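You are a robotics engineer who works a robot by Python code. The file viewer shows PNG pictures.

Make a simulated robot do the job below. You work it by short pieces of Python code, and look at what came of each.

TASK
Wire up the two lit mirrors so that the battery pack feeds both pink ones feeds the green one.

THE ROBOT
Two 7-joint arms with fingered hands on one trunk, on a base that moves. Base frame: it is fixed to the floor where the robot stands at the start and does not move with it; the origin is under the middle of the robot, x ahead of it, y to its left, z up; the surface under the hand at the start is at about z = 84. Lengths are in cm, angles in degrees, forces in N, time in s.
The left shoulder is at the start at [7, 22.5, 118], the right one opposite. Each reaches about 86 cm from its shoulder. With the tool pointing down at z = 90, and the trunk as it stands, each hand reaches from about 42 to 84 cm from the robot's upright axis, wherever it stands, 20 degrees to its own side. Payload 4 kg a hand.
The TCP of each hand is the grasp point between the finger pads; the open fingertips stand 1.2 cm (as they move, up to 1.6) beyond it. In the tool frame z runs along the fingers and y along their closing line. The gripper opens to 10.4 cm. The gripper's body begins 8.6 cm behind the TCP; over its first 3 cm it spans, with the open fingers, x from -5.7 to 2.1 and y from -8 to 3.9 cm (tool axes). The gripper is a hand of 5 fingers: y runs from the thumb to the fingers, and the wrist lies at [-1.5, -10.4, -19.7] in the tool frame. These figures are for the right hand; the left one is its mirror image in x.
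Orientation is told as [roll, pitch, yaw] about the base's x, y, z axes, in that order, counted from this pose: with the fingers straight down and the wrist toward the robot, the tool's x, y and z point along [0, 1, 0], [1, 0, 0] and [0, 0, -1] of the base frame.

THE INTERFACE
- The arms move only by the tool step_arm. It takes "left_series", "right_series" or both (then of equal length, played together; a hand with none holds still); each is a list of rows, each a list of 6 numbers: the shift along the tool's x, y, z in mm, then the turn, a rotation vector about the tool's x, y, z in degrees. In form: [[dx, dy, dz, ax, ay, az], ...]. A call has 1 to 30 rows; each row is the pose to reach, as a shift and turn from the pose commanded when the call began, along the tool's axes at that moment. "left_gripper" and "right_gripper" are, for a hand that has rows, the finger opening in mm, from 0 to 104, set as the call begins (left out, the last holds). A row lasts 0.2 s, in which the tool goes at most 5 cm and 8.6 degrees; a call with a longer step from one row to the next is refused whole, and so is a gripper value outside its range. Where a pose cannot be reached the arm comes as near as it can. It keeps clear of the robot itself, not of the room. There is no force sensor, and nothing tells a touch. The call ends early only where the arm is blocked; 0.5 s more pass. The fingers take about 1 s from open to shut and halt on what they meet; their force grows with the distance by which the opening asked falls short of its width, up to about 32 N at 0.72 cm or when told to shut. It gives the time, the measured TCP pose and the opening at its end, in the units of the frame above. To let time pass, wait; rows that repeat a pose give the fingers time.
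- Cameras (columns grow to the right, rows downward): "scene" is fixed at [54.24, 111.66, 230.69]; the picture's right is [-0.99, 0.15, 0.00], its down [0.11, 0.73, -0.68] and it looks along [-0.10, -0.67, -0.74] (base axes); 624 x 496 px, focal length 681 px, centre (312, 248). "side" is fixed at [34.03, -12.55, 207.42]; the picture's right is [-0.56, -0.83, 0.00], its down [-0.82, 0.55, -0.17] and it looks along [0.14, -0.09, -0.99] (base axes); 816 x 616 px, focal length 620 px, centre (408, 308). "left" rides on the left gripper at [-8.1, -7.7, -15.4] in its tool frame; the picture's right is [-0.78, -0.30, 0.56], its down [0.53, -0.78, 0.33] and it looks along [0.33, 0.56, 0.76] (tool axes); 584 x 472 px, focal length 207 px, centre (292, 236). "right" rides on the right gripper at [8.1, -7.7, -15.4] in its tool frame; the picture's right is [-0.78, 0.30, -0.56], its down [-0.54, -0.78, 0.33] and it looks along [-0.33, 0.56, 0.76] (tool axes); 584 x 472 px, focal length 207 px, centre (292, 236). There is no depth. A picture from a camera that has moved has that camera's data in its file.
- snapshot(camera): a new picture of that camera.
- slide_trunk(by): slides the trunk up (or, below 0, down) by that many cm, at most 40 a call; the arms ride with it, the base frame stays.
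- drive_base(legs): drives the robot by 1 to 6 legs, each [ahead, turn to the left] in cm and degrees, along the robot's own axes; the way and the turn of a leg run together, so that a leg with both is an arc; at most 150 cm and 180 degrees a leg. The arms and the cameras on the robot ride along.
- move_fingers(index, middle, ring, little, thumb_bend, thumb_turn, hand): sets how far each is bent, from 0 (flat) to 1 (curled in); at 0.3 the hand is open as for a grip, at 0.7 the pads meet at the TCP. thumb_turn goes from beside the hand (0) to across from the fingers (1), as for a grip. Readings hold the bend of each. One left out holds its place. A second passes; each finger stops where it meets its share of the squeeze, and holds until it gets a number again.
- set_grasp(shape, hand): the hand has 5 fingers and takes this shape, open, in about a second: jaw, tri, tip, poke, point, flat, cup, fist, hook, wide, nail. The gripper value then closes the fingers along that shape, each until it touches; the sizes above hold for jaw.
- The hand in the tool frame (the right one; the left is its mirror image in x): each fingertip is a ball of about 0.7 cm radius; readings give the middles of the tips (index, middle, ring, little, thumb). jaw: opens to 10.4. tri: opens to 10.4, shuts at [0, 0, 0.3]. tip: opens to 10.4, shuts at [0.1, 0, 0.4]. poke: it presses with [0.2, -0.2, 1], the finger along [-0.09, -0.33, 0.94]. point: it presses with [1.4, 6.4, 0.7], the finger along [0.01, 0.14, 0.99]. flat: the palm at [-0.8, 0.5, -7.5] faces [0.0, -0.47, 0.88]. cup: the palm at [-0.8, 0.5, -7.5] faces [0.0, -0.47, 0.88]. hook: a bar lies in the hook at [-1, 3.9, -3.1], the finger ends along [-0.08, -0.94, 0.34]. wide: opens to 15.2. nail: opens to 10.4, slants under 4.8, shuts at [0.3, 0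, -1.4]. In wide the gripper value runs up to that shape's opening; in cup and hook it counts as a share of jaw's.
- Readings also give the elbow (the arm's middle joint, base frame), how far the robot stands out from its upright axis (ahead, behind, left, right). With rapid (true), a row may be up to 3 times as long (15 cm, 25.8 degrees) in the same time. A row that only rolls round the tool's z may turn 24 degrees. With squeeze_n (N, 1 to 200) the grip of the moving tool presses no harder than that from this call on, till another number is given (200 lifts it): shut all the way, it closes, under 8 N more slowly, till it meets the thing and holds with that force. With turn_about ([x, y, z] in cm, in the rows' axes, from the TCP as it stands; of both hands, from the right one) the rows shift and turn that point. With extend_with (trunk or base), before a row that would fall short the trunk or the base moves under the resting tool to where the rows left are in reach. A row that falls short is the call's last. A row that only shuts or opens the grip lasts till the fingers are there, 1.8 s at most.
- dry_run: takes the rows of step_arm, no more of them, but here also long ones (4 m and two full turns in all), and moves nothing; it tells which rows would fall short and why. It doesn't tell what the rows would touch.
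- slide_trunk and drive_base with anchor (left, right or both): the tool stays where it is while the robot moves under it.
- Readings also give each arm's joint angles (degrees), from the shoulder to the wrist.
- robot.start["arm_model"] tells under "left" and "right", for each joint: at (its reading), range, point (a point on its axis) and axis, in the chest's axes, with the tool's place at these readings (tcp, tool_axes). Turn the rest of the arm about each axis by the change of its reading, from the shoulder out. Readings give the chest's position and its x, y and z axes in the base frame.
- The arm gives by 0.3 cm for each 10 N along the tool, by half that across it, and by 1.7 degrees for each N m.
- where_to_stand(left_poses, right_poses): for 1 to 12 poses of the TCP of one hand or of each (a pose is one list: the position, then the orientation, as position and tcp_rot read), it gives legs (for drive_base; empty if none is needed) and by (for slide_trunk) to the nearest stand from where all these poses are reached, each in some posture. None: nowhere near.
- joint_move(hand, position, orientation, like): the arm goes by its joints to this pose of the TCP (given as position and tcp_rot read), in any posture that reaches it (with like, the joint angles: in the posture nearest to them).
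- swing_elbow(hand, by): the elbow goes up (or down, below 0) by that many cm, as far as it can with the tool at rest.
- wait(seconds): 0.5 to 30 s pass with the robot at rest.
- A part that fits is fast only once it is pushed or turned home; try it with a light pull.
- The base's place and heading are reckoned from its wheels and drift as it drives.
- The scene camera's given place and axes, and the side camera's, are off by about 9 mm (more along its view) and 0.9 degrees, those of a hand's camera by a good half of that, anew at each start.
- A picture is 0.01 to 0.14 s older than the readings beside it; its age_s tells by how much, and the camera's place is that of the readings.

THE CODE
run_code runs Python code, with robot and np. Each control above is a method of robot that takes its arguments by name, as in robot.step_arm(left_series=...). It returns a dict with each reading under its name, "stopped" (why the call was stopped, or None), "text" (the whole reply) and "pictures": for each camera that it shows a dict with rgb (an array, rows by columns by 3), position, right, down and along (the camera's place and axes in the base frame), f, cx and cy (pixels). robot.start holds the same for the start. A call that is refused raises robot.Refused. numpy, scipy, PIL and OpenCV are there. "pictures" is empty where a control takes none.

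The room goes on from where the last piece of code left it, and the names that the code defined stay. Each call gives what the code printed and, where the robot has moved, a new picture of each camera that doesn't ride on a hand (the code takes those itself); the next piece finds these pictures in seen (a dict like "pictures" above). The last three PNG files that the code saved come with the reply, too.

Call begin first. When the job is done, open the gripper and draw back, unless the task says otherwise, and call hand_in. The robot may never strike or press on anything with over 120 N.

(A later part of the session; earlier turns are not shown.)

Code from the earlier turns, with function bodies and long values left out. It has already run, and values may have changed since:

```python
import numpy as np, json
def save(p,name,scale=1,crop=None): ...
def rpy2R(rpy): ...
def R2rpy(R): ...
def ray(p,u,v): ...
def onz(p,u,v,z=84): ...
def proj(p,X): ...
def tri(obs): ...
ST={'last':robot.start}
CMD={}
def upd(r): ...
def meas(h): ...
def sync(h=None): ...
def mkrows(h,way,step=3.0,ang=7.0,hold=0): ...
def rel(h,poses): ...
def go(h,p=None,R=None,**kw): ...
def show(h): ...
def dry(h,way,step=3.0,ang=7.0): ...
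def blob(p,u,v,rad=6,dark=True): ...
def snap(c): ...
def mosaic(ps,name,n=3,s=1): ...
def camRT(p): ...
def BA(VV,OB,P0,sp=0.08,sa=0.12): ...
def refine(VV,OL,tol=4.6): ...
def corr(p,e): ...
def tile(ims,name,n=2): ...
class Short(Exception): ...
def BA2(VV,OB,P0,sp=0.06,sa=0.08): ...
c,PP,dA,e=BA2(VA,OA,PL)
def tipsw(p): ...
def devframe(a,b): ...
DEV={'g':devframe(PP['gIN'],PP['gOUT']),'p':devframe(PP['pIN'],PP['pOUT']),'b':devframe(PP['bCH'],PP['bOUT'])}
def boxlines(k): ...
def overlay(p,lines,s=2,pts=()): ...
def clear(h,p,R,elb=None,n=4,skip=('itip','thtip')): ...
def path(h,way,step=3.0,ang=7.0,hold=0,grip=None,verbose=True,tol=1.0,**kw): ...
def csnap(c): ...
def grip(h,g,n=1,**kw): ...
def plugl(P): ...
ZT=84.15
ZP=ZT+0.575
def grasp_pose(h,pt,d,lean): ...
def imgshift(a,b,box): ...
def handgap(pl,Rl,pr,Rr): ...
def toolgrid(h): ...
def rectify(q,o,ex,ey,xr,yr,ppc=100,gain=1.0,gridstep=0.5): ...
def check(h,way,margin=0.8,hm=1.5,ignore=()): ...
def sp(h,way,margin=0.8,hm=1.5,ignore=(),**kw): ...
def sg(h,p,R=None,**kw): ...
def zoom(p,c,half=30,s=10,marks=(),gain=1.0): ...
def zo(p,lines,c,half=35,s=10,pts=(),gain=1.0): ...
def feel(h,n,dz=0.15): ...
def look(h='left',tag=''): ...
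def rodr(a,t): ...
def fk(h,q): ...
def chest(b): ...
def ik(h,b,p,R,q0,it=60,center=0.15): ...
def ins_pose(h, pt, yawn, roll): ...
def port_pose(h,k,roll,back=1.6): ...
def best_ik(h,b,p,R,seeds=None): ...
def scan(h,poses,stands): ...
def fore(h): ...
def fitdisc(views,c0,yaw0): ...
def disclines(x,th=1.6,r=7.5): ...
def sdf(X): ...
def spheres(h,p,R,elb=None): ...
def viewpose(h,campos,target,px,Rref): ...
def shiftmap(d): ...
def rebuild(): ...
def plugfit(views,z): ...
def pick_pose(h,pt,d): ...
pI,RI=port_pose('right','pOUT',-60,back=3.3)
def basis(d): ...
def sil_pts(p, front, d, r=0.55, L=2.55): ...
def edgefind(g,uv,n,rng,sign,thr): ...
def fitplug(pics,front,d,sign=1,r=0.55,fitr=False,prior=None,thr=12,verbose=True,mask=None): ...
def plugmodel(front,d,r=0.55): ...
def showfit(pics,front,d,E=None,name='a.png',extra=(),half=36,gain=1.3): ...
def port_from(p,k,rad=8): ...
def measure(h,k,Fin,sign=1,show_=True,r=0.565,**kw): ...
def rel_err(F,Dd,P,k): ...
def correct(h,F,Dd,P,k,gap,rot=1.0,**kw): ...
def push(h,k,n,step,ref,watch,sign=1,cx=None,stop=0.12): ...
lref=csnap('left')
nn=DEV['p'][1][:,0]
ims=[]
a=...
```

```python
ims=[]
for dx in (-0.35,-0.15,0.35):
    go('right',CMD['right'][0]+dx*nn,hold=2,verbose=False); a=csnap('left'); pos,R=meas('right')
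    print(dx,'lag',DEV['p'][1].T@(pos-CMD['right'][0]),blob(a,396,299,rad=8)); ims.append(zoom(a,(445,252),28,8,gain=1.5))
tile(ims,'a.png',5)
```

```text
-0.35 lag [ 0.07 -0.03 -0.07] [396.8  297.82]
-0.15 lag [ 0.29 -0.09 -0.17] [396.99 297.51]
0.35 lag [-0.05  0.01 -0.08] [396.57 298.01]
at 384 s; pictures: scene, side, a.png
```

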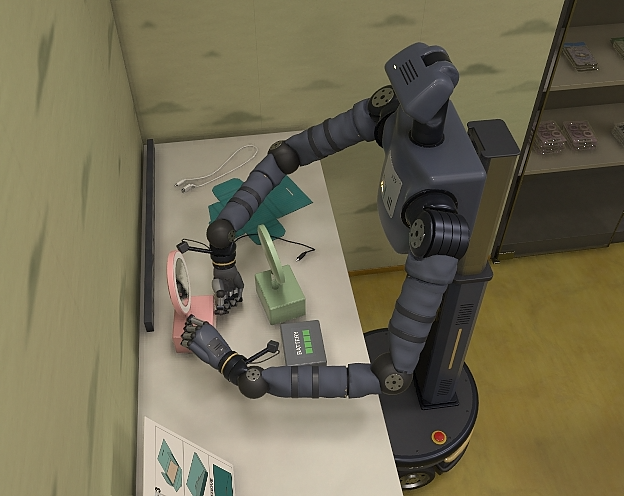

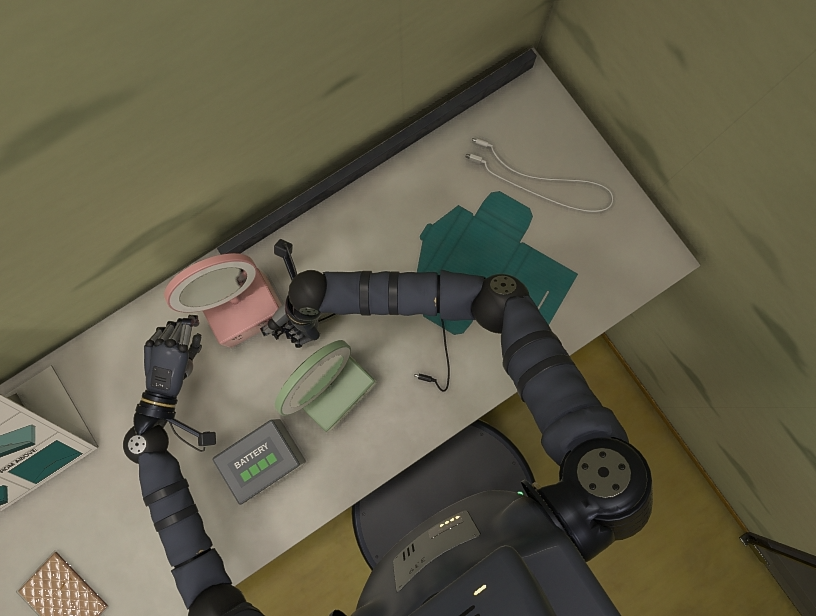

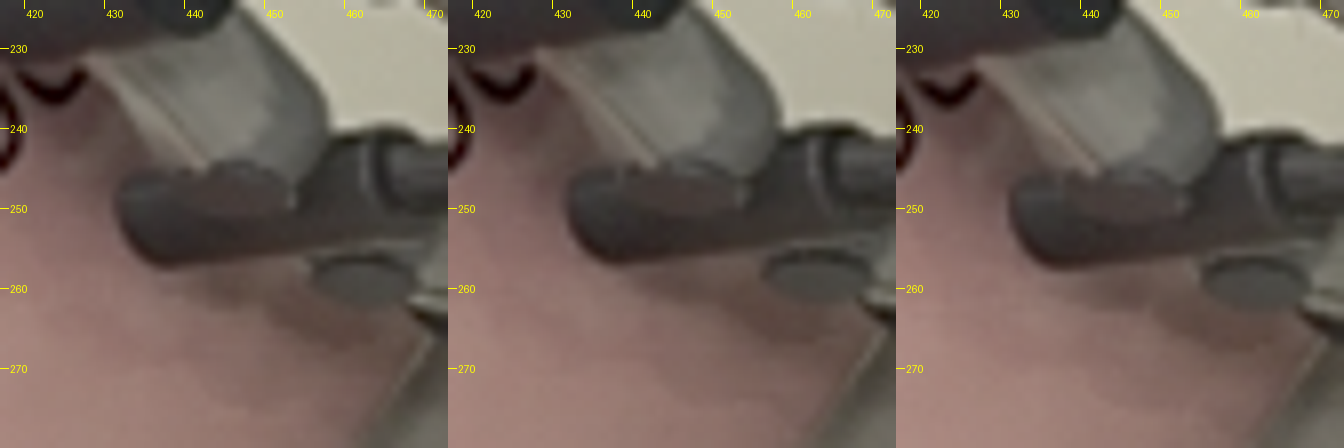

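```python
grip('right',15); grip('right',20)
Rr=CMD['right'][1]; p0=CMD['right'][0].copy()
go('right',p0-2.5*Rr[:,2],step=0.5,hold=1); a=csnap('left')
sp('right',[(p0-5*Rr[:,2]+[-0.3,0,1],None),(p0+[0,-14,7],None)],margin=0.3,step=1.5,hold=1); a2=csnap('left'); b=csnap('right')
tile([zoom(x,(445,252),45,8,gain=1.4) for x in (a,a2)],'a.png'); save(b,'b.png',2)
```

```text
15 open 1.52 idx [0.27, 1.55, -1.37] th [0.31, -1.55, -1.38] mid [-0.89, -0.43, -4.65] [0.73, 0.93, 0.96, 0.96, 0.5, 1.0]
20 open 1.93 idx [0.32, 1.72, -1.36] th [0.33, -1.72, -1.52] mid [-0.89, -0.43, -4.65] [0.72, 0.93, 0.95, 0.96, 0.5, 1.0]
right p [60.9  -0.34 88.59] rpy [-5.0, 59.9, -102.7] err [-0.01  0.08 -0.05] 0.1 open 1.94 elb [38.89, -35.95, 108.97] q [57.3, 17.4, -72.4, 77.3, 71.6, -69.8, 150.6] t 387.3
right p [ 61.3  -12.31  94.29] rpy [-5.2, 60.0, -102.8] err [ 0.14 -0.04 -0.1 ] 0.2 open 1.94 elb [36.13, -45.56, 112.04] q [59.1, 34.5, -66.4, 88.3, 80.2, -76.1, 144.2] t 389.7
at 390 s; pictures: scene, side, a.png, b.png
```

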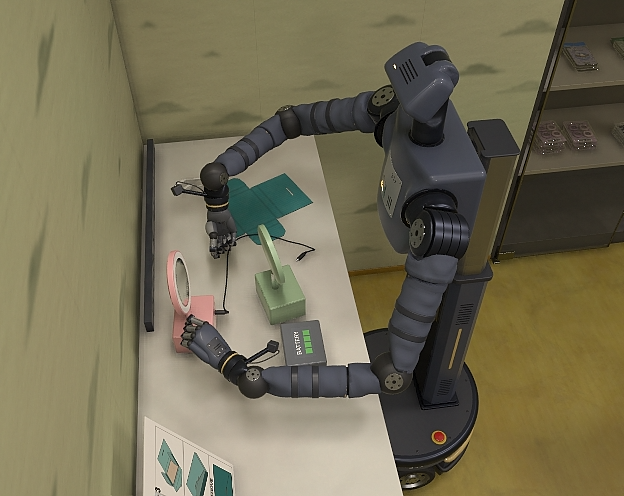

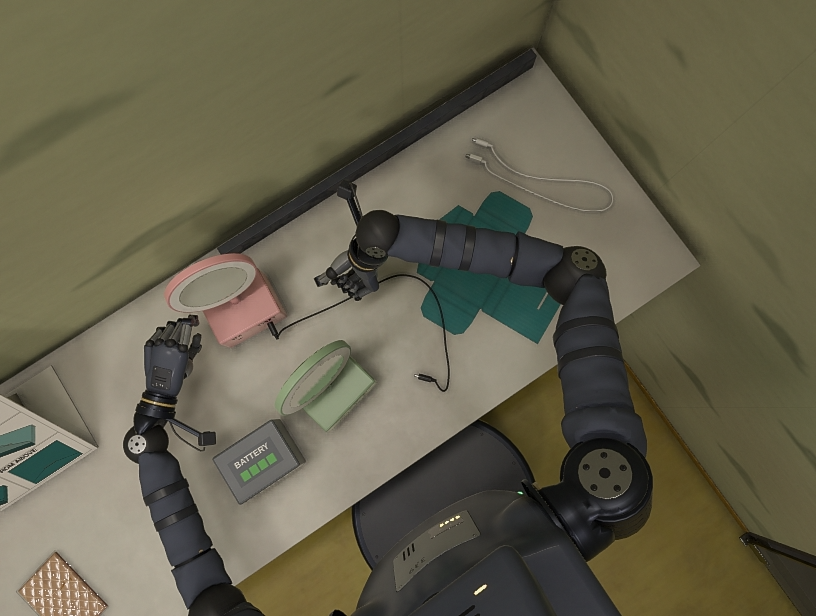

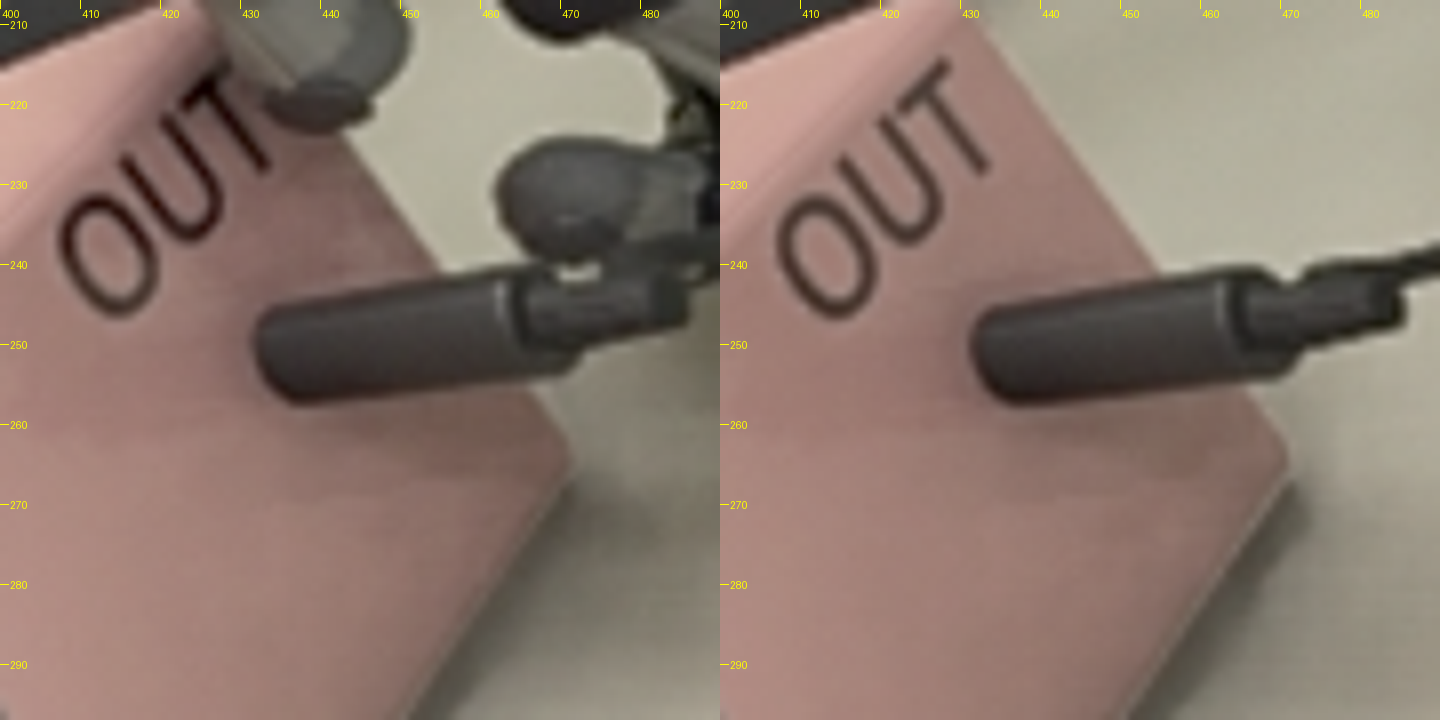

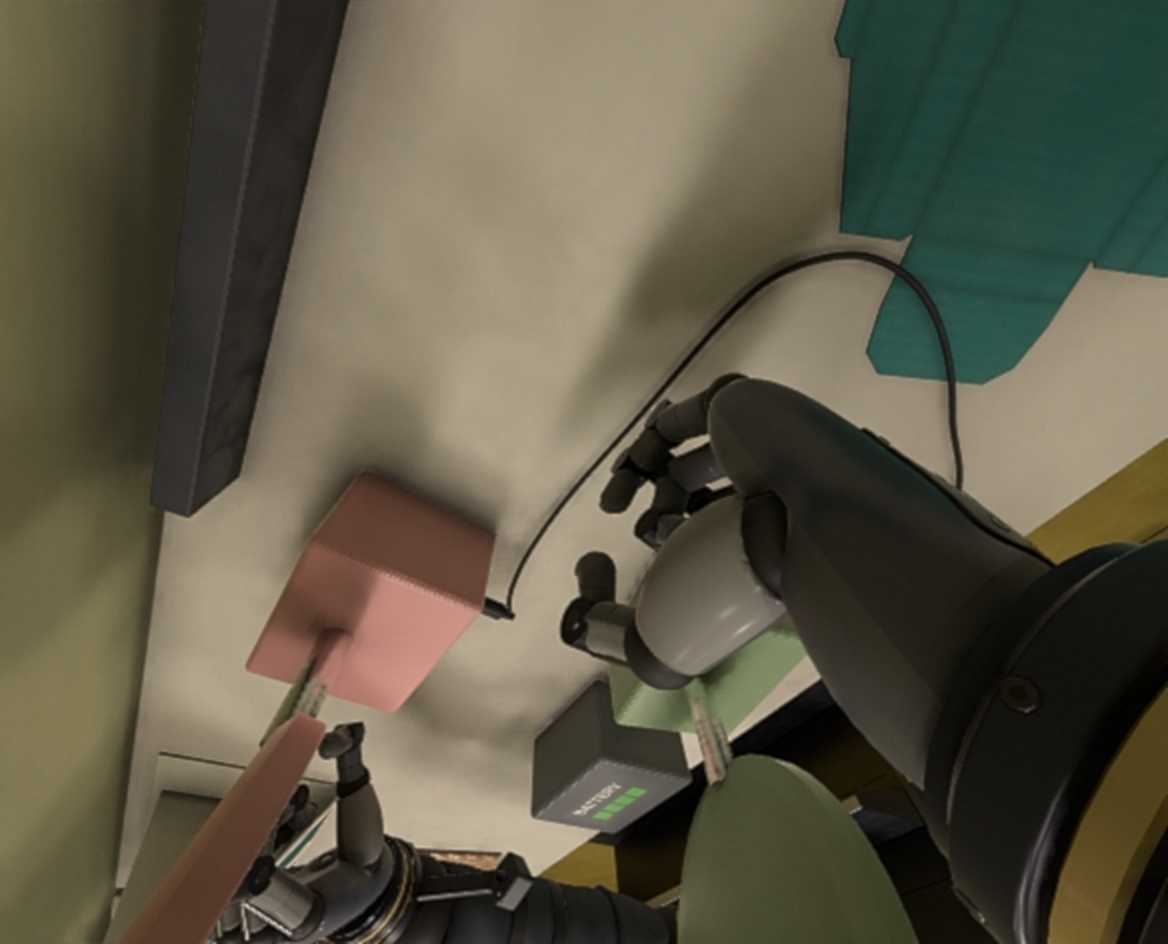

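```python
Rd=DEV['p'][1]
sg('right',[61,-24,96],RI); sg('right',[60,-22,96],[0,0,50],margin=2)
for off_,px in (([-0.3,-16,9],(130,230)),([-0.3,-14,11],(130,200)),([-0.3,-18,8],(150,200))):
    p,R=viewpose('right',PP['pOUT']+Rd@off_,PP['pOUT'],px,[0,-30,60]); print(p,R2rpy(R),check('right',[(p,R)]))
```

```text
right p [ 61.17 -24.06  95.85] rpy [-0.3, 60.0, -96.5] err [ 0.17 -0.06 -0.15] 0.2 open 1.94 elb [31.68, -51.54, 114.43] q [58.4, 48.6, -62.7, 89.1, 87.6, -77.3, 128.7] t 391.1
right p [ 60.07 -22.06  95.89] rpy [-0.3, -0.2, 50.1] err [ 0.07 -0.06 -0.11] 0.4 open 1.94 elb [31.7, -52.26, 115.67] q [62.1, 50.2, -70.5, 101.1, 74.7, -53.7, -4.3] t 395.9
[73.91 -4.44 90.42] [  8.28 -40.82  58.52] ((3.1, 'pbox', 'i2'), (np.float64(14.2), 'itip', 'i2'), np.True_)
[74.32 -5.02 89.7 ] [  0.07 -27.44  61.26] ((2.5, 'pbox', 'i2'), (np.float64(14.0), 'itip', 'i2'), np.True_)
[73.39 -6.37 88.92] [  7.16 -38.75  60.67] ((2.4, 'pbox', 'i2'), (np.float64(15.8), 'itip', 'i2'), np.True_)
at 396 s; pictures: scene, side
```

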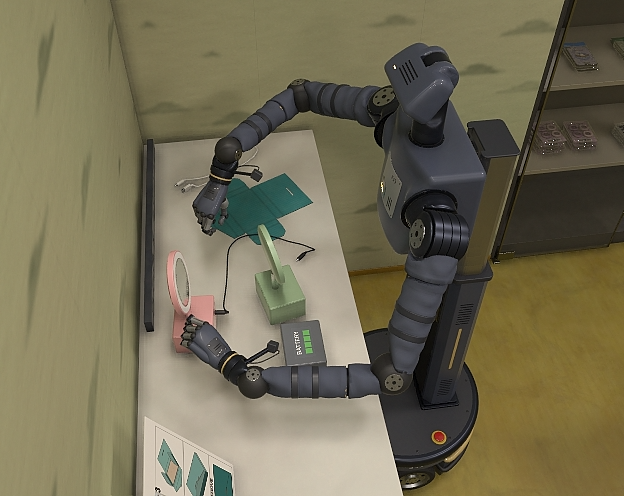

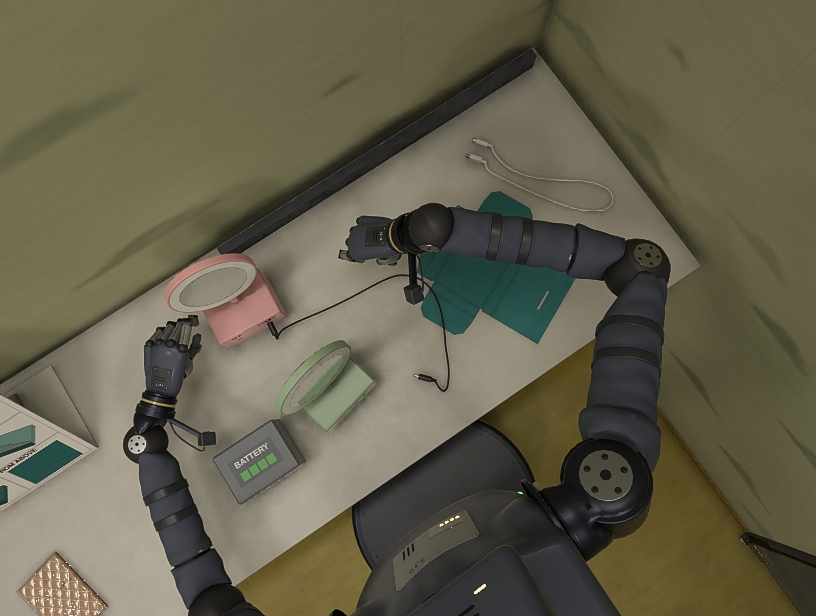

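```python
p,R=viewpose('right',PP['pOUT']+Rd@[-0.3,-16,9],PP['pOUT'],(130,230),[0,-30,60])
sg('right',p,R,margin=2,hold=2); b=csnap('right'); zo(b,[],PP['pOUT']-Rd[:,0],30,14,gain=1.3).save('a.png')
sp('right',[([66,-22,95],[0,-20,50]),([62,-45,96],[0,-10,10])],margin=2); print(fore('right'))
W0=csnap('right'); save(W0,'b.png',2)
```

```text
right p [74.11 -4.27 90.26] rpy [8.3, -40.7, 58.4] err [ 0.2   0.17 -0.16] 0.2 open 1.94 elb [37.74, -31.66, 105.22] q [49.1, 8.1, -40.7, 38.8, 118.4, -47.8, -87.2] t 398.4
right p [ 62.12 -45.2   95.77] rpy [0.0, -10.2, 10.0] err [ 0.12 -0.2  -0.23] 0.2 open 1.94 elb [19.86, -58.86, 118.77] q [45.4, 73.4, -58.3, 99.5, 60.2, -35.3, 22.2] t 401.8
[(14.9, 'wall2'), (25.3, 'table')]
at 402 s; pictures: scene, side, a.png, b.png
```

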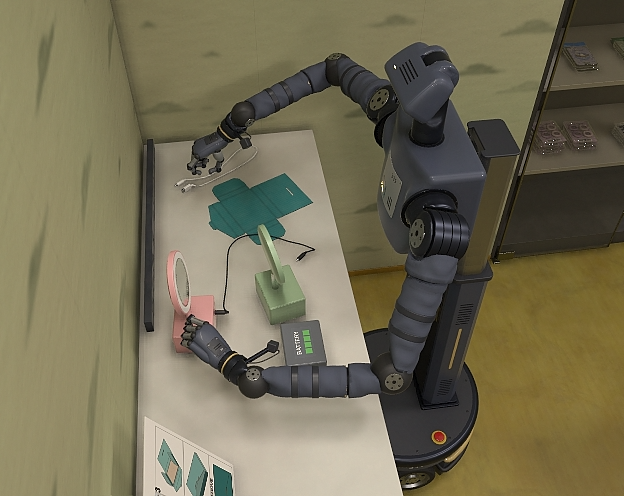

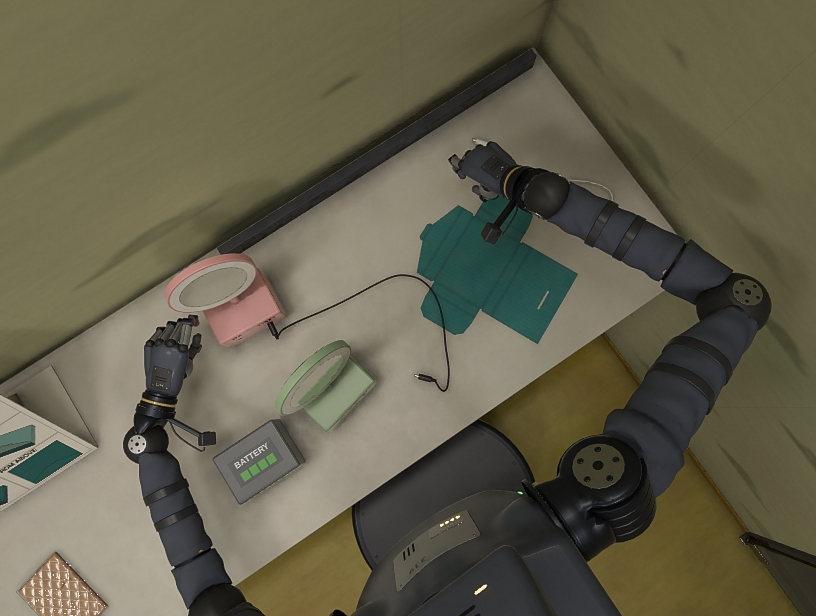

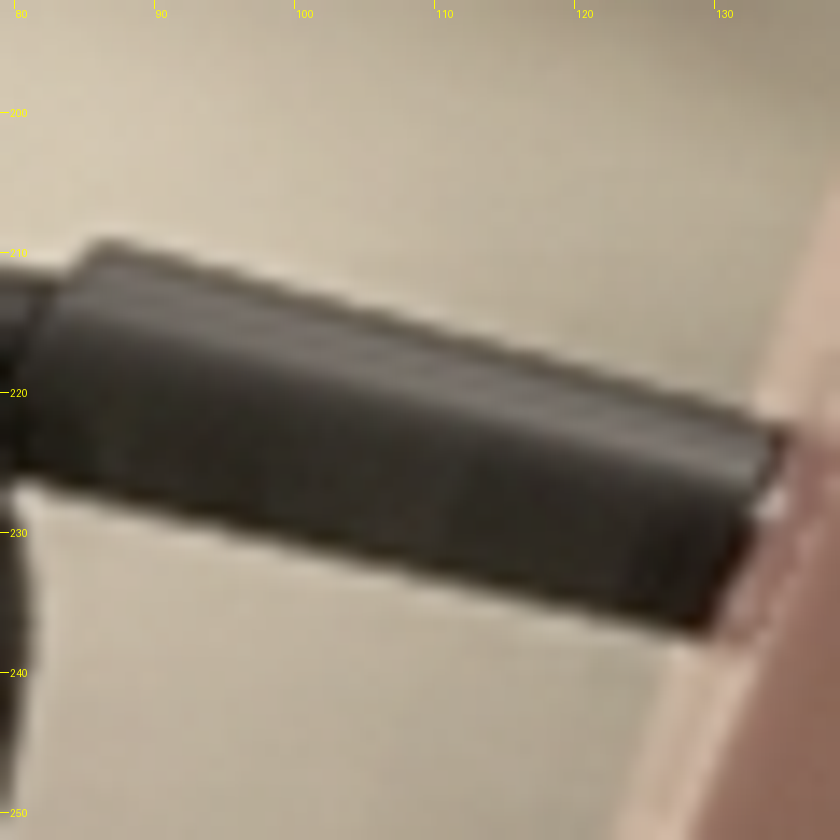

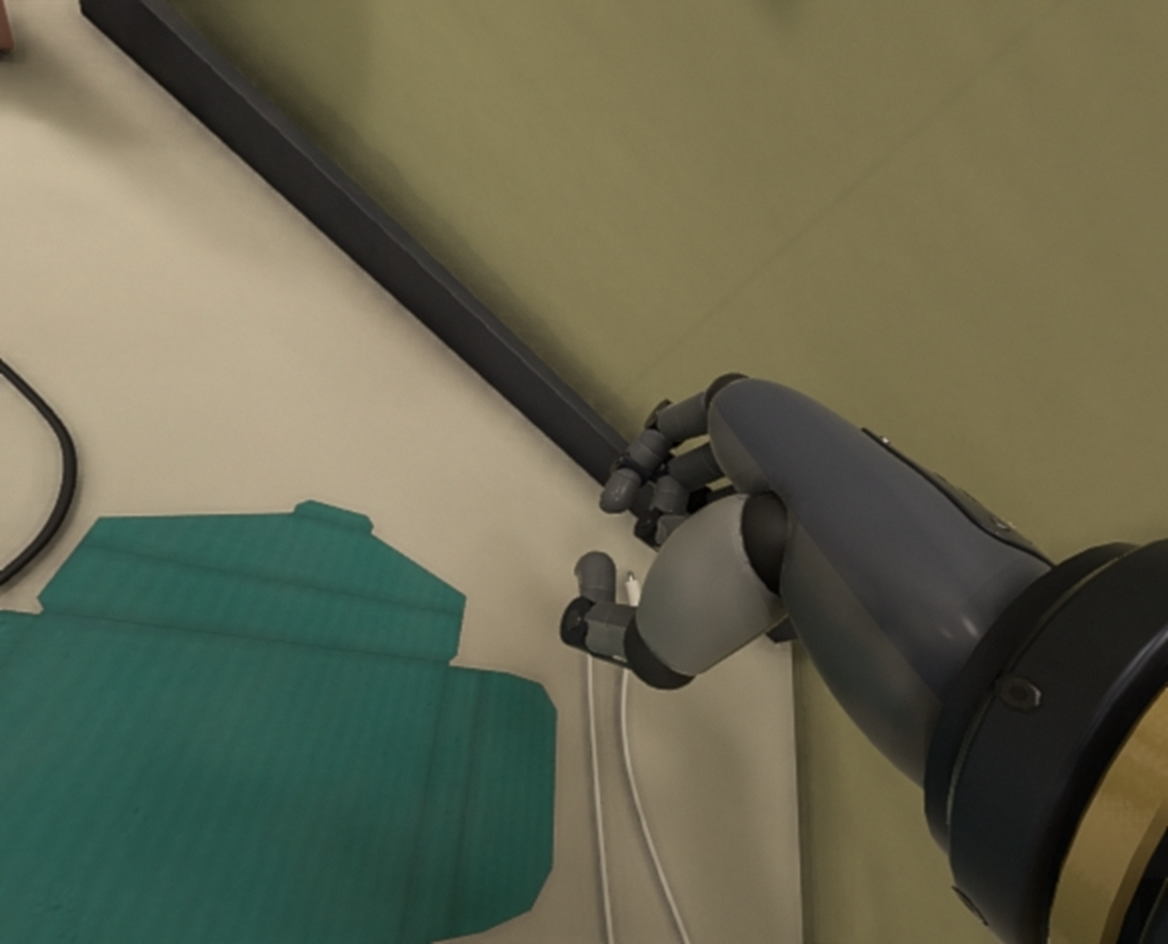

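```python
WV=[]
for p_,r_ in [([68,-59,91],[0,-5,-20]),([72,-52,92],[0,0,-35])]:
    r=dry('right',[(p_,r_)])
    if 'every row' not in r['text']: break
    sg('right',p_,r_,margin=2,hold=2); print(fore('right')); WV.append(csnap('right'))
tile([zo(x,[],[70.5,-55.8,84.6],45,9,gain=0.9) for x in WV],'a.png'); mosaic(WV,'b.png',2,1.5)
```

```text
every row is in reach
right fingertips at the last pose, as now bent (base frame): [[69.6, -59.3, 92.4], [66.9, -59.6, 95.6], [66.0, -61.0, 96.5], [65.5, -61.9, 97.0], [66.3, -58.1, 92.3]]
right p [ 67.86 -59.07  90.89] rpy [0.2, -5.1, -20.2] err [-0.14 -0.07 -0.11] 0.3 open 1.94 elb [25.78, -55.85, 115.57] q [49.8, 60.9, -57.5, 68.7, 51.6, -42.4, 34.7] t 403.7
[(17.9, 'wall2'), (21.5, 'table')]
every row is in reach
right fingertips at the last pose, as now bent (base frame): [[73.6, -52.7, 93.3], [71.2, -52.5, 96.7], [70.0, -53.7, 97.6], [69.3, -54.5, 98.2], [70.7, -50.7, 93.5]]
right p [ 71.91 -52.28  91.92] rpy [0.0, -0.2, -35.1] err [-0.09 -0.28 -0.08] 0.2 open 1.94 elb [32.04, -51.63, 114.18] q [57.1, 47.5, -57.6, 65.0, 38.2, -62.5, 53.9] t 405.0
[(16.6, 'wall'), (22.2, 'wall2')]
at 405 s; pictures: scene, side, a.png, b.png
```

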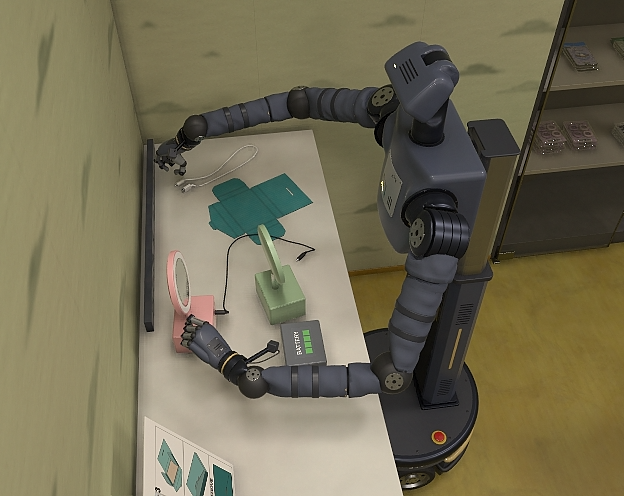

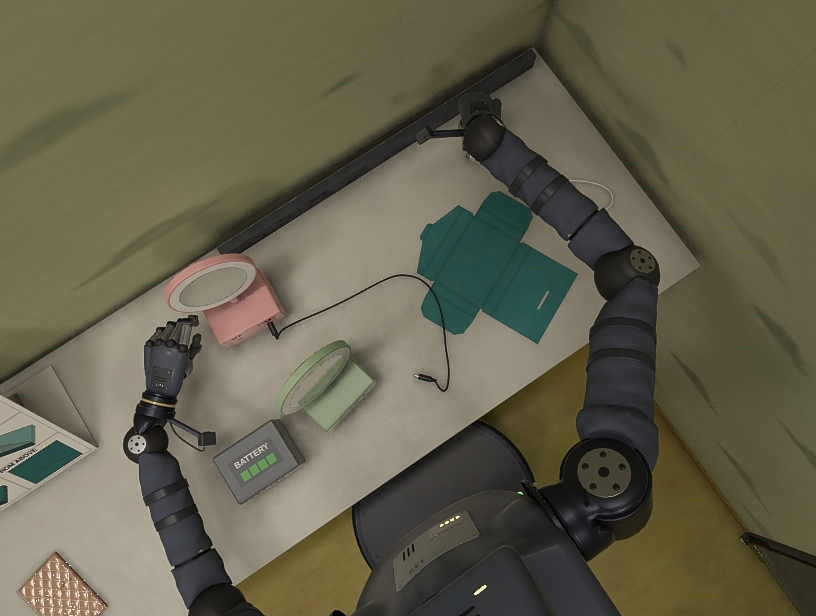

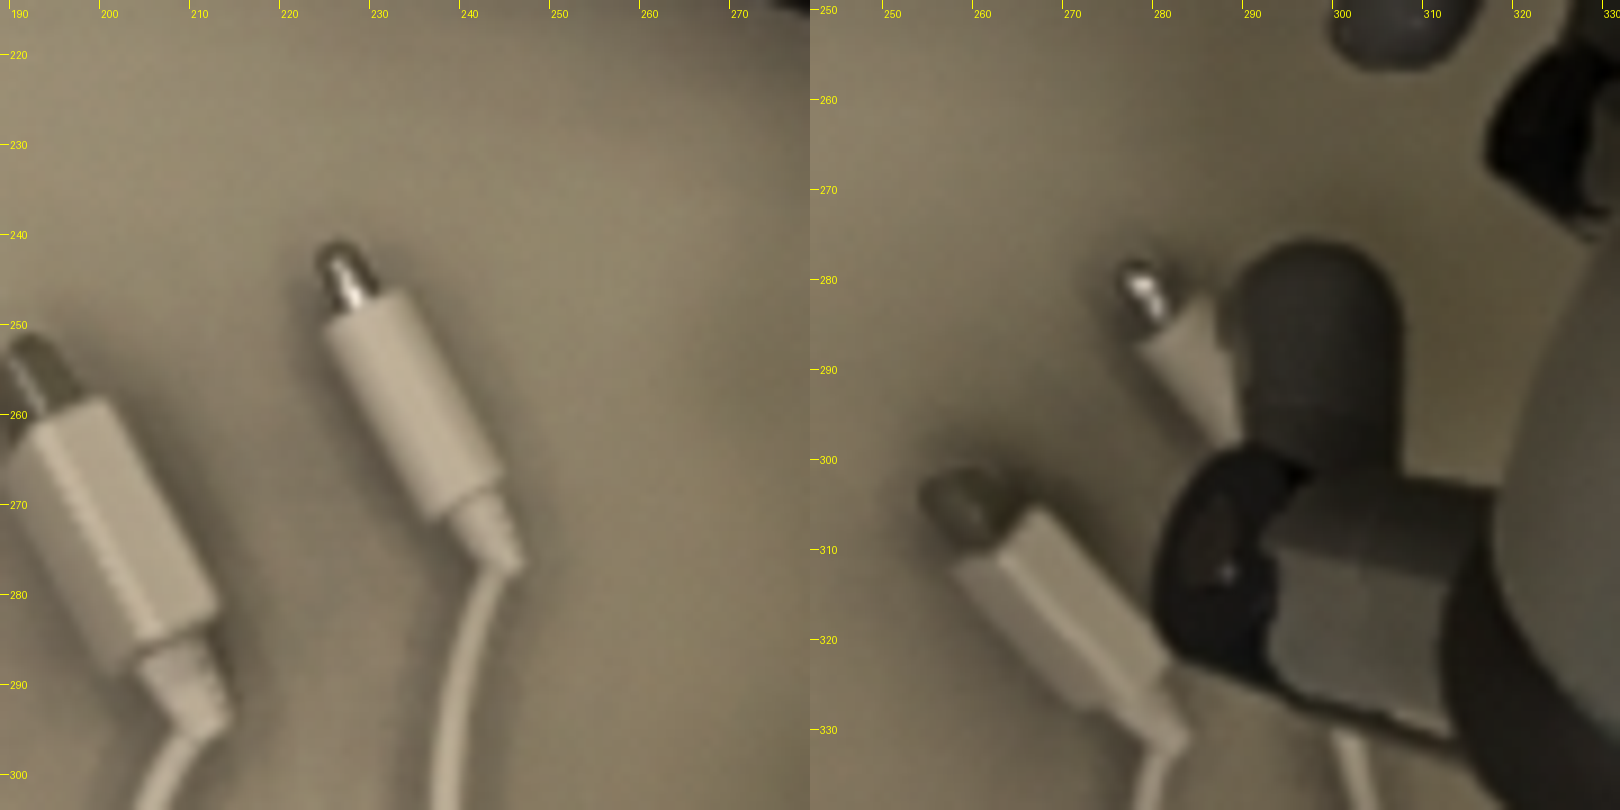

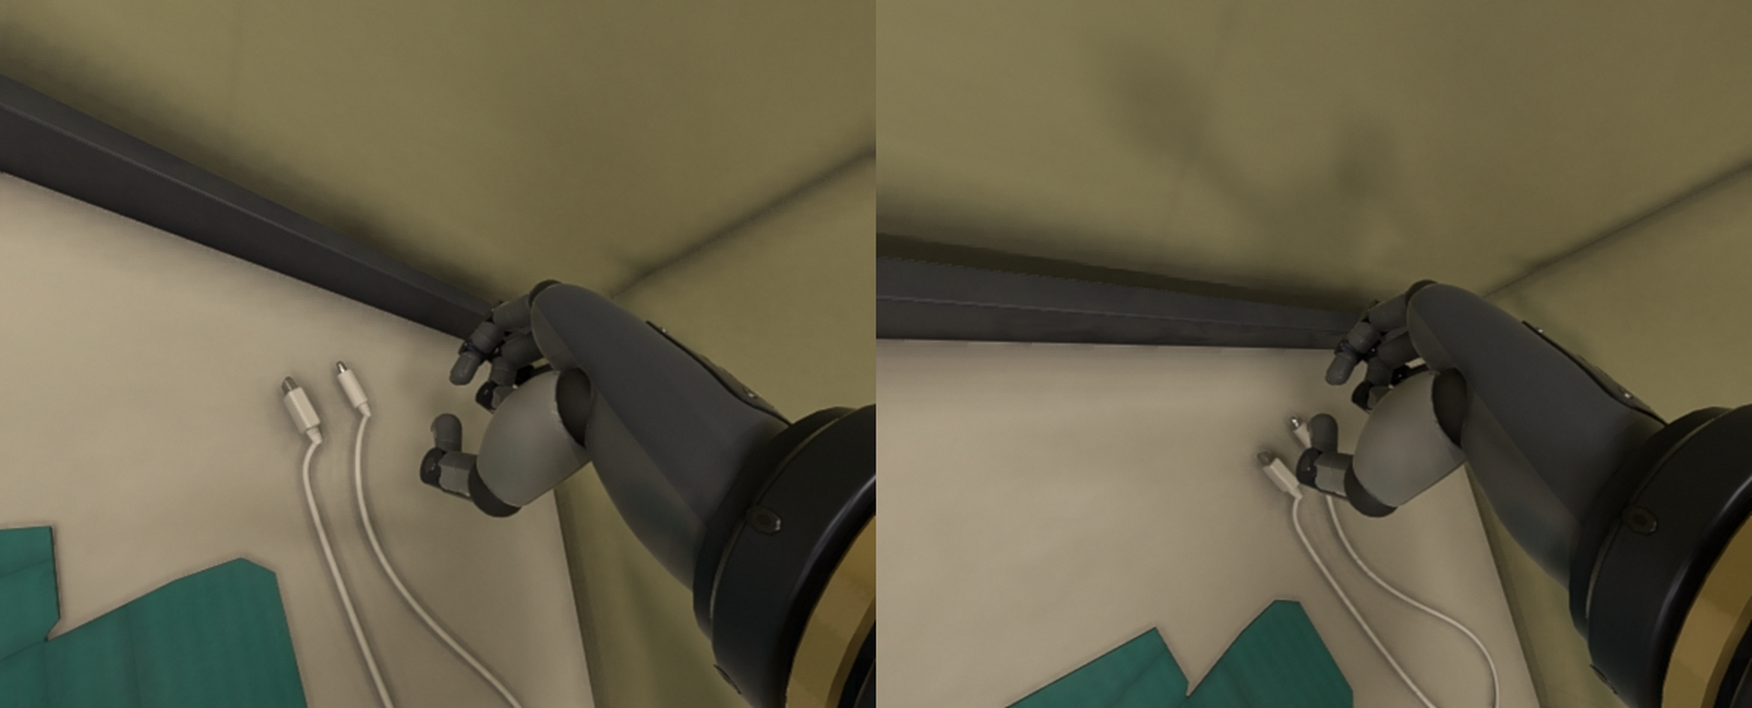

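```python
U=np.array([70,-54.2,85.0])
for cp,px,ref in (([60,-41,96],(150,200),[0,-40,-40]),([70,-40,97],(150,220),[0,-30,-70]),([58,-57,97],(130,200),[0,-30,0])):
    p,R=viewpose('right',cp,U,px,ref); print(p,R2rpy(R),check('right',[(p,R)]),best_ik('right',[5.3,-5.2,-1,125.8],p,R,[ST['last']['right_joint angles']]))
```

```text
[ 58.91 -58.61  90.23] [-16.32 -32.49 -51.57] ((5.2, 'table', 'th2'), (np.float64(46.7), 'i2', 'cam'), np.True_) [(np.float64(24.86656781846176), array([ 35.68,  56.17, -59.47,  91.53,  -8.86, -90.13,  92.29]), array([ 23.8 , -54.47, 110.32]))]
[ 59.69 -54.26  91.09] [-19.88 -28.91 -80.52] ((6.3, 'table', 'th2'), (np.float64(41.9), 'i2', 'wrist'), np.True_) [(np.float64(0.05576946779117975), array([  52.82,   37.14,  -66.43,   67.01,    4.09, -114.94,   96.4 ]), array([ 33.89, -46.65, 109.88]))]
[ 70.46 -66.97  87.52] [ -6.83 -23.06  -1.35] ((3.4, 'table', 'th2'), (np.float64(49.5), 'i2', 'cam'), np.True_) [(np.float64(37.03398320678049), array([  68.8 ,   57.54, -109.97,   43.04,   39.56,   11.39,   58.5 ]), array([ 29.16, -54.94, 118.2 ]))]
at 405 s; pictures: none, as the robot has not moved
```

```python
p,R=viewpose('right',[60,-41,96],U,(150,200),[0,-40,-40]); sg('right',p+[0,0,1],R,margin=2,hold=2); print(fore('right')); WV.append(csnap('right'))
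sg('right',[69,-61,88.5],[0,0,0],margin=2,hold=2); print(fore('right')); WV.append(csnap('right'))
tile([zo(x,[],U,34,11,gain=0.9) for x in WV],'a.png')
```

```text
right p [ 58.95 -58.74  91.16] rpy [-16.2, -32.7, -51.5] err [ 0.04 -0.13 -0.07] 0.3 open 1.94 elb [24.45, -55.1, 112.21] q [42.1, 58.9, -67.8, 93.0, -4.9, -90.9, 95.4] t 406.6
[(13.8, 'table'), (18.7, 'wall2')]
right p [ 69.11 -61.09  88.45] rpy [0.1, -0.4, -0.1] err [ 0.11 -0.09 -0.05] 0.4 open 1.94 elb [29.28, -53.62, 115.84] q [59.4, 54.2, -66.7, 44.2, 91.8, -40.2, -20.1] t 409.5
[(12.5, 'wall2'), (20.0, 'table')]
at 409 s; pictures: scene, side, a.png
```

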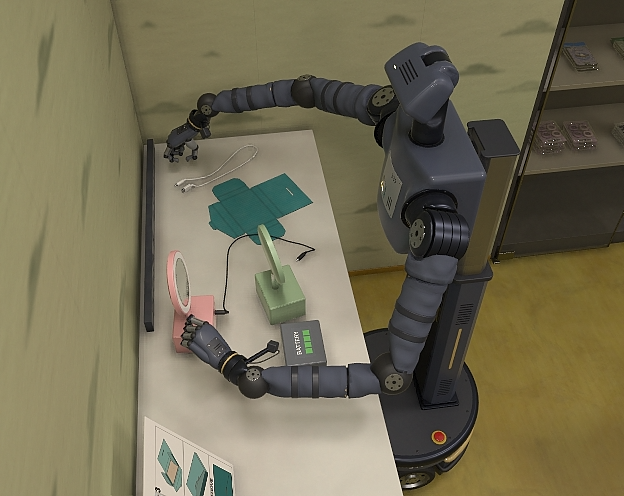

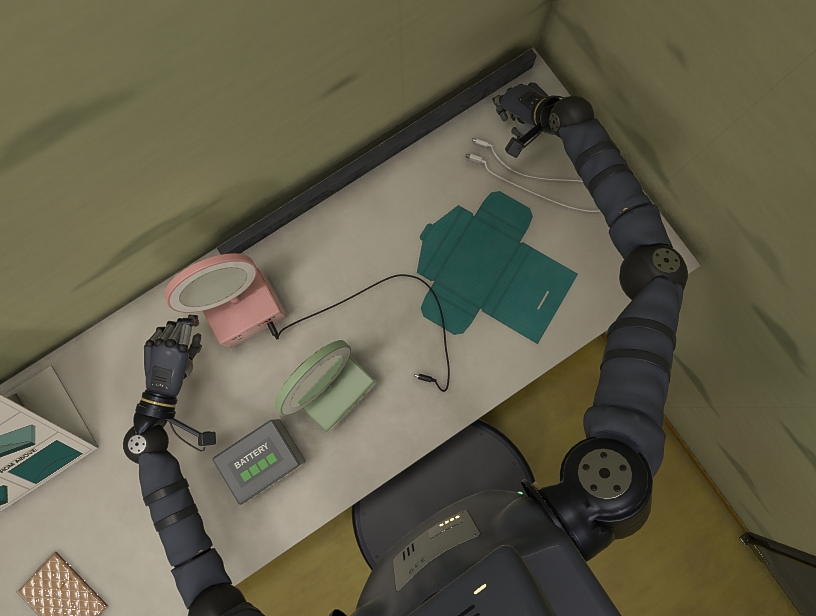

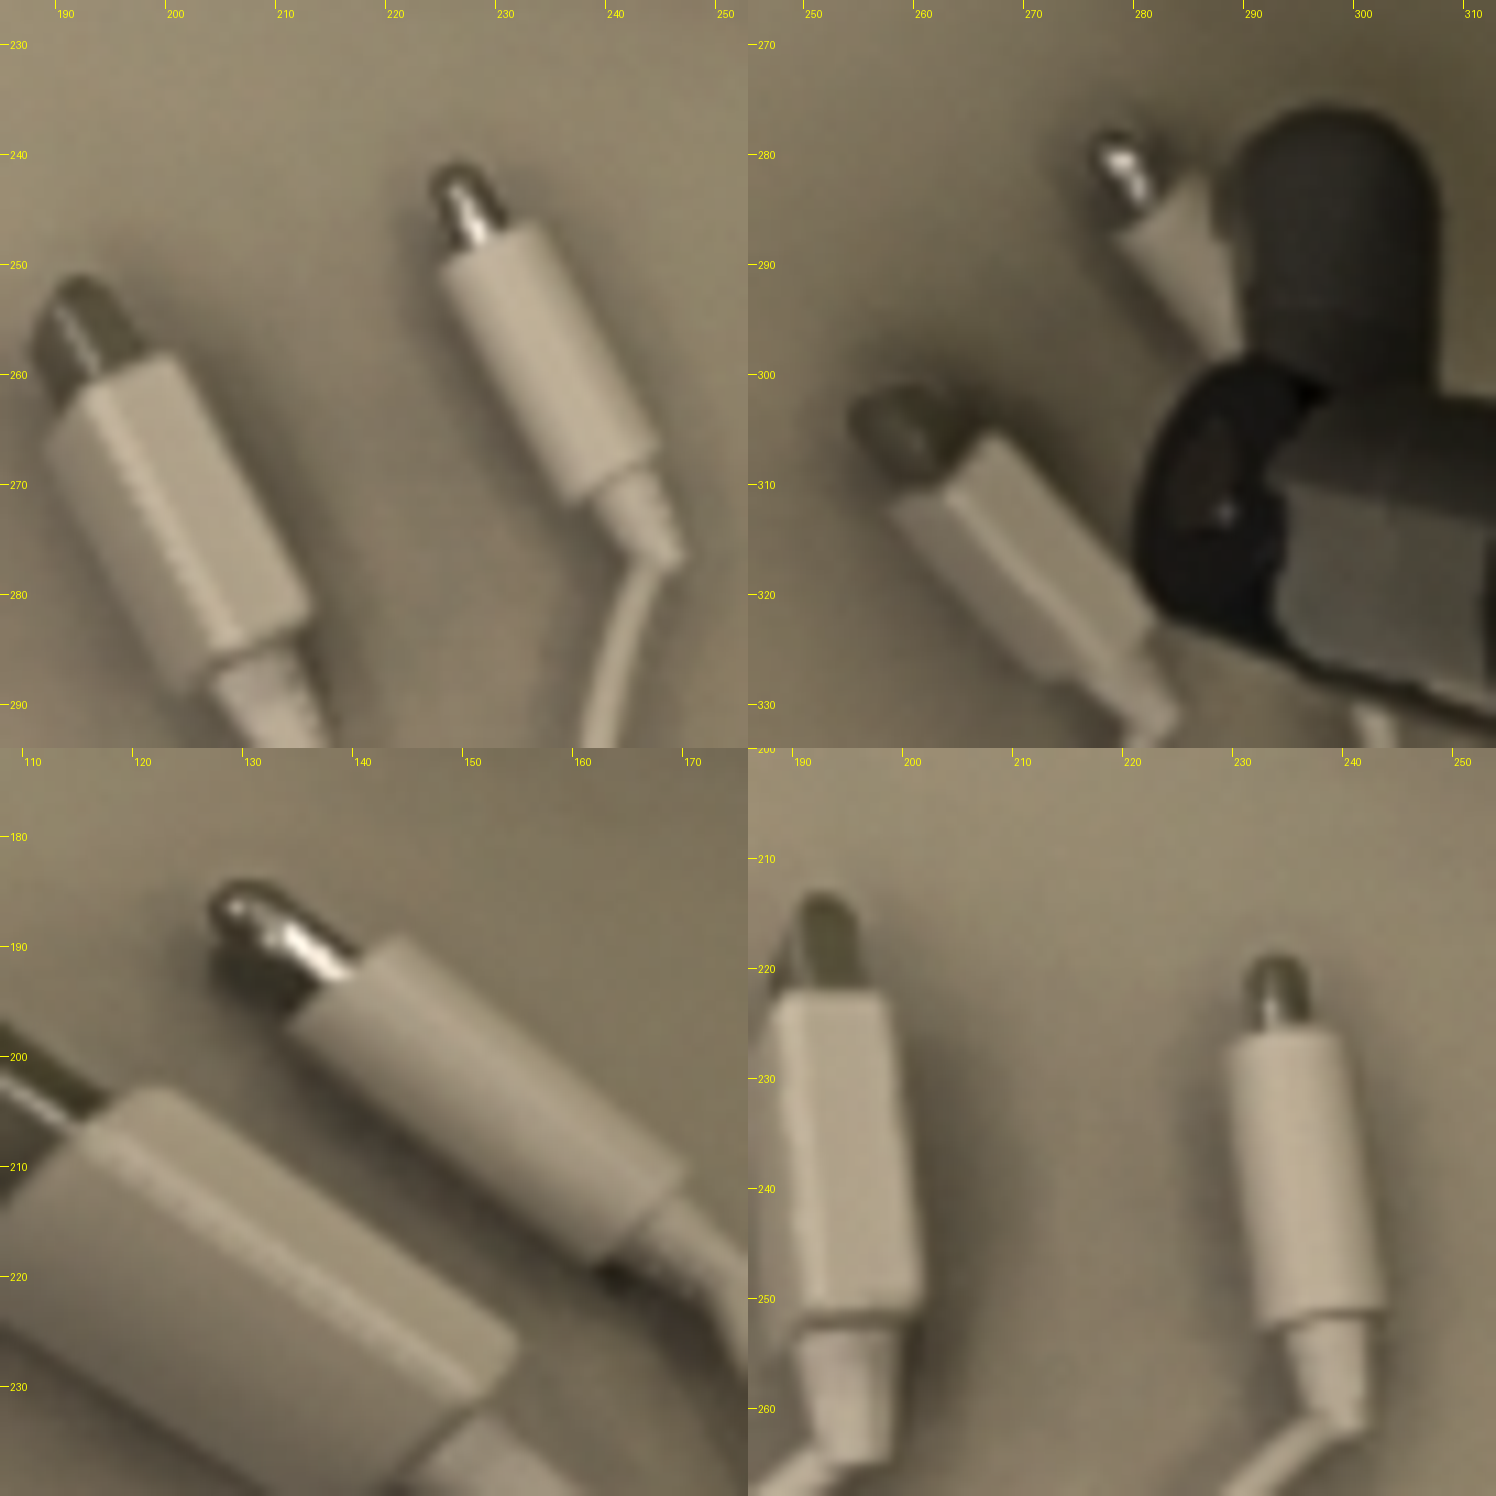

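```python
C={'tFL':[(0,192.3,261.5),(1,262.8,310.7),(2,114.5,206.8),(3,188,222)],'tFR':[(0,200.8,257.7),(1,267.5,304.7),(2,122.5,202),(3,198.3,222)],'tRR':[(0,213.5,281.7),(1,282.8,322.3),(2,155.7,225.7),(3,202.3,251)],'tRL':[(0,204.3,285.3),(2,150.5,232),(3,191,251.5)],'bFL':[(0,188.8,266),(1,257.6,312.3)]}
UC={}
for k,o in C.items(): UC[k],e=tri([(WV[i],u,v) for i,u,v in o]); print(k,UC[k],np.abs(e).max())
print('len',np.linalg.norm(UC['tFR']-UC['tRR']),'thick',np.linalg.norm(UC['tFR']-UC['tFL']),np.linalg.norm(UC['tRR']-UC['tRL']))
wf,wd=plugfit([(WV[0],[(229.7,248.2),(240.8,269),(245,276.8)]),(WV[3],[(234.3,226),(238.3,251.7),(239.3,261.3)])],ZP)
print(tri([(WV[0],229.7,248.2),(WV[3],234.3,226),(WV[2],139,193),(WV[1],282,285)]))
ud=(UC['tFR']+UC['tFL']-UC['tRR']-UC['tRL']); ud[2]=0; ud/=np.linalg.norm(ud); print(np.degrees(np.arctan2(ud[1],ud[0])))
s_=np.cross([0,0,1],ud); o=UC['tFL'].copy(); o[2]=ZT
rectify(WV[2],o,-ud,[0,0,-1],(-2.5,4.5),(-2.5,0.7),ppc=140).save('a.png')
o2=o-0.2*s_
rectify(WV[2],o2,-ud,[0,0,-1],(-2.5,4.5),(-2.5,0.7),ppc=140).save('b.png')
```

```text
tFL [ 69.21 -51.59  85.54] 1.7
tFR [ 69.68 -52.24  85.59] 1.6
tRR [ 67.6  -53.74  85.63] 1.8
tRL [ 67.15 -53.03  85.53] 0.6
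bFL [ 69.16 -51.72  84.1 ] 0.1
len 2.5650544642889037 thick 0.8087350498812084 0.8458309348847112
[ 71.63 -55.2   69.54 -56.65  68.77 -57.19]
[ 71.73 -54.95  69.58 -56.51  68.79 -57.03]
front [ 71.65 -55.11  84.73] dir 35.06777336644984 len [2.6  0.94]
(array([ 71.66, -55.06,  84.76]), [array([-1.2, -0.7]), array([0.7, 1.1]), array([ 1.7, -0.2]), array([-0.7,  0. ])])
35.308397456024444
at 409 s; pictures: a.png, b.png
```

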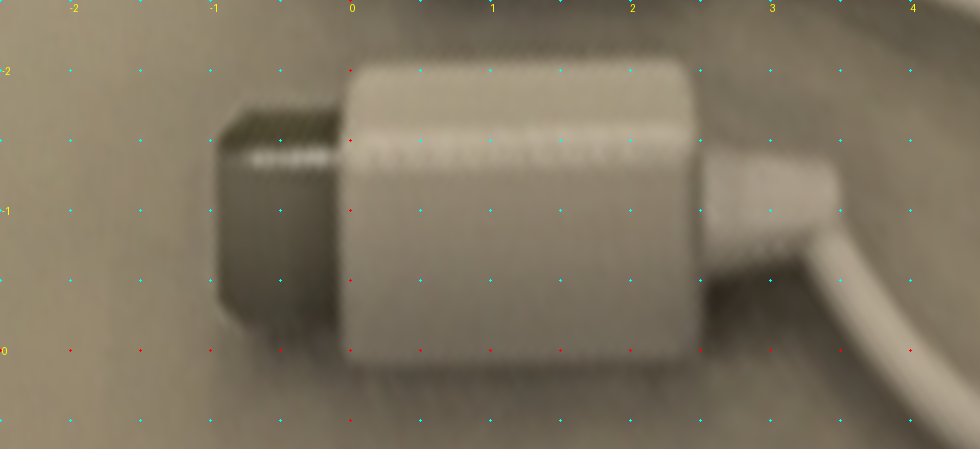

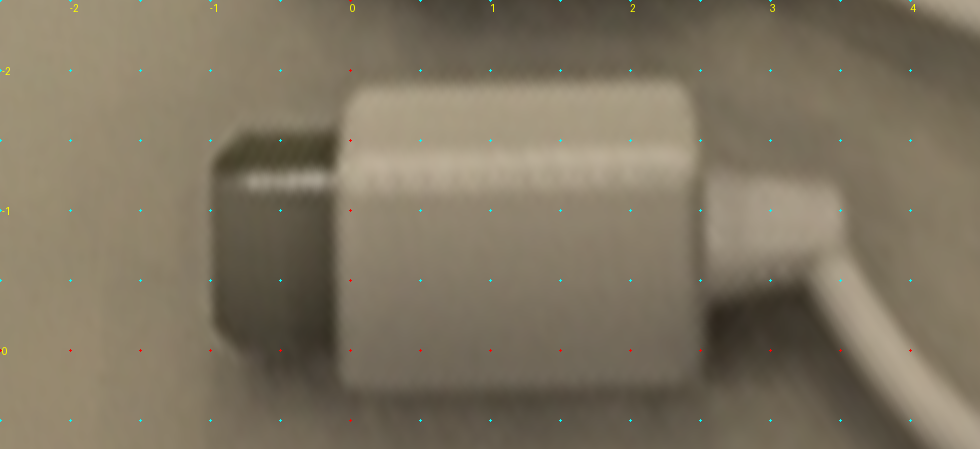

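```python
sp('right',[([64,-52,98],[0,-10,5]),([55,-35,112],[0,-20,20])],margin=2)
sp('left',[([64,20,98],[0,-45,-40]),([58,26,108],[0,-25,-20]),([56,24,116],[0,-15,-10])],margin=1.4); print(fore('left'))
for h in ('left','right'): print(clear(h,*meas(h),ST['last'][h+'_elbow']))
scan('left',[port_pose('left','gIN',-60,back=2)],[(x,y,hd,z) for x,y,hd in [(-20,-12,0),(-24,-12,0),(-24,-12,10),(-20,-12,10)] for z in (126,)])
```

```text
right p [ 54.81 -34.98 111.73] rpy [-0.1, -20.0, 19.9] err [-0.19  0.02 -0.27] 0.2 open 1.94 elb [15.0, -60.51, 125.04] q [63.3, 86.8, -60.4, 128.8, 63.8, -41.2, 32.4] t 412.6
left p [ 56.    24.11 115.87] rpy [-0.2, -15.4, -10.1] err [ 0.    0.11 -0.13] 0.5 open 2.55 elb [19.48, 49.5, 125.08] q [74.6, 82.0, -59.9, 129.1, 64.1, -61.8, 43.2] t 416.9
[(28.8, 'sign'), (30.3, 'gdisc')]
[(17.8, 'sign', 'l'), (19.8, 'pdisc', 'i2'), (22.1, 'gdisc', 'th2'), (23.4, 'wall', 'i2')]
[(13.1, 'wall2', 'fore'), (25.1, 'wall', 'i2'), (25.8, 'gdisc', 'i2'), (27.9, 'table', 'th2')]
(-20, -12, 0, 126) 30 [54, 36, -69, 83, 76, -66, 142] e[10, 28, 110] c[]
(-24, -12, 0, 126) 36 [57, 31, -70, 72, 79, -66, 135] e[8, 26, 111] c[]
(-24, -12, 10, 126) 37 [61, 15, -72, 58, 79, -68, 128] e[6, 23, 111] c[]
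(-20, -12, 10, 126) 36 [58, 21, -72, 72, 76, -68, 136] e[8, 26, 110] c[]
at 417 s; pictures: scene, side
```

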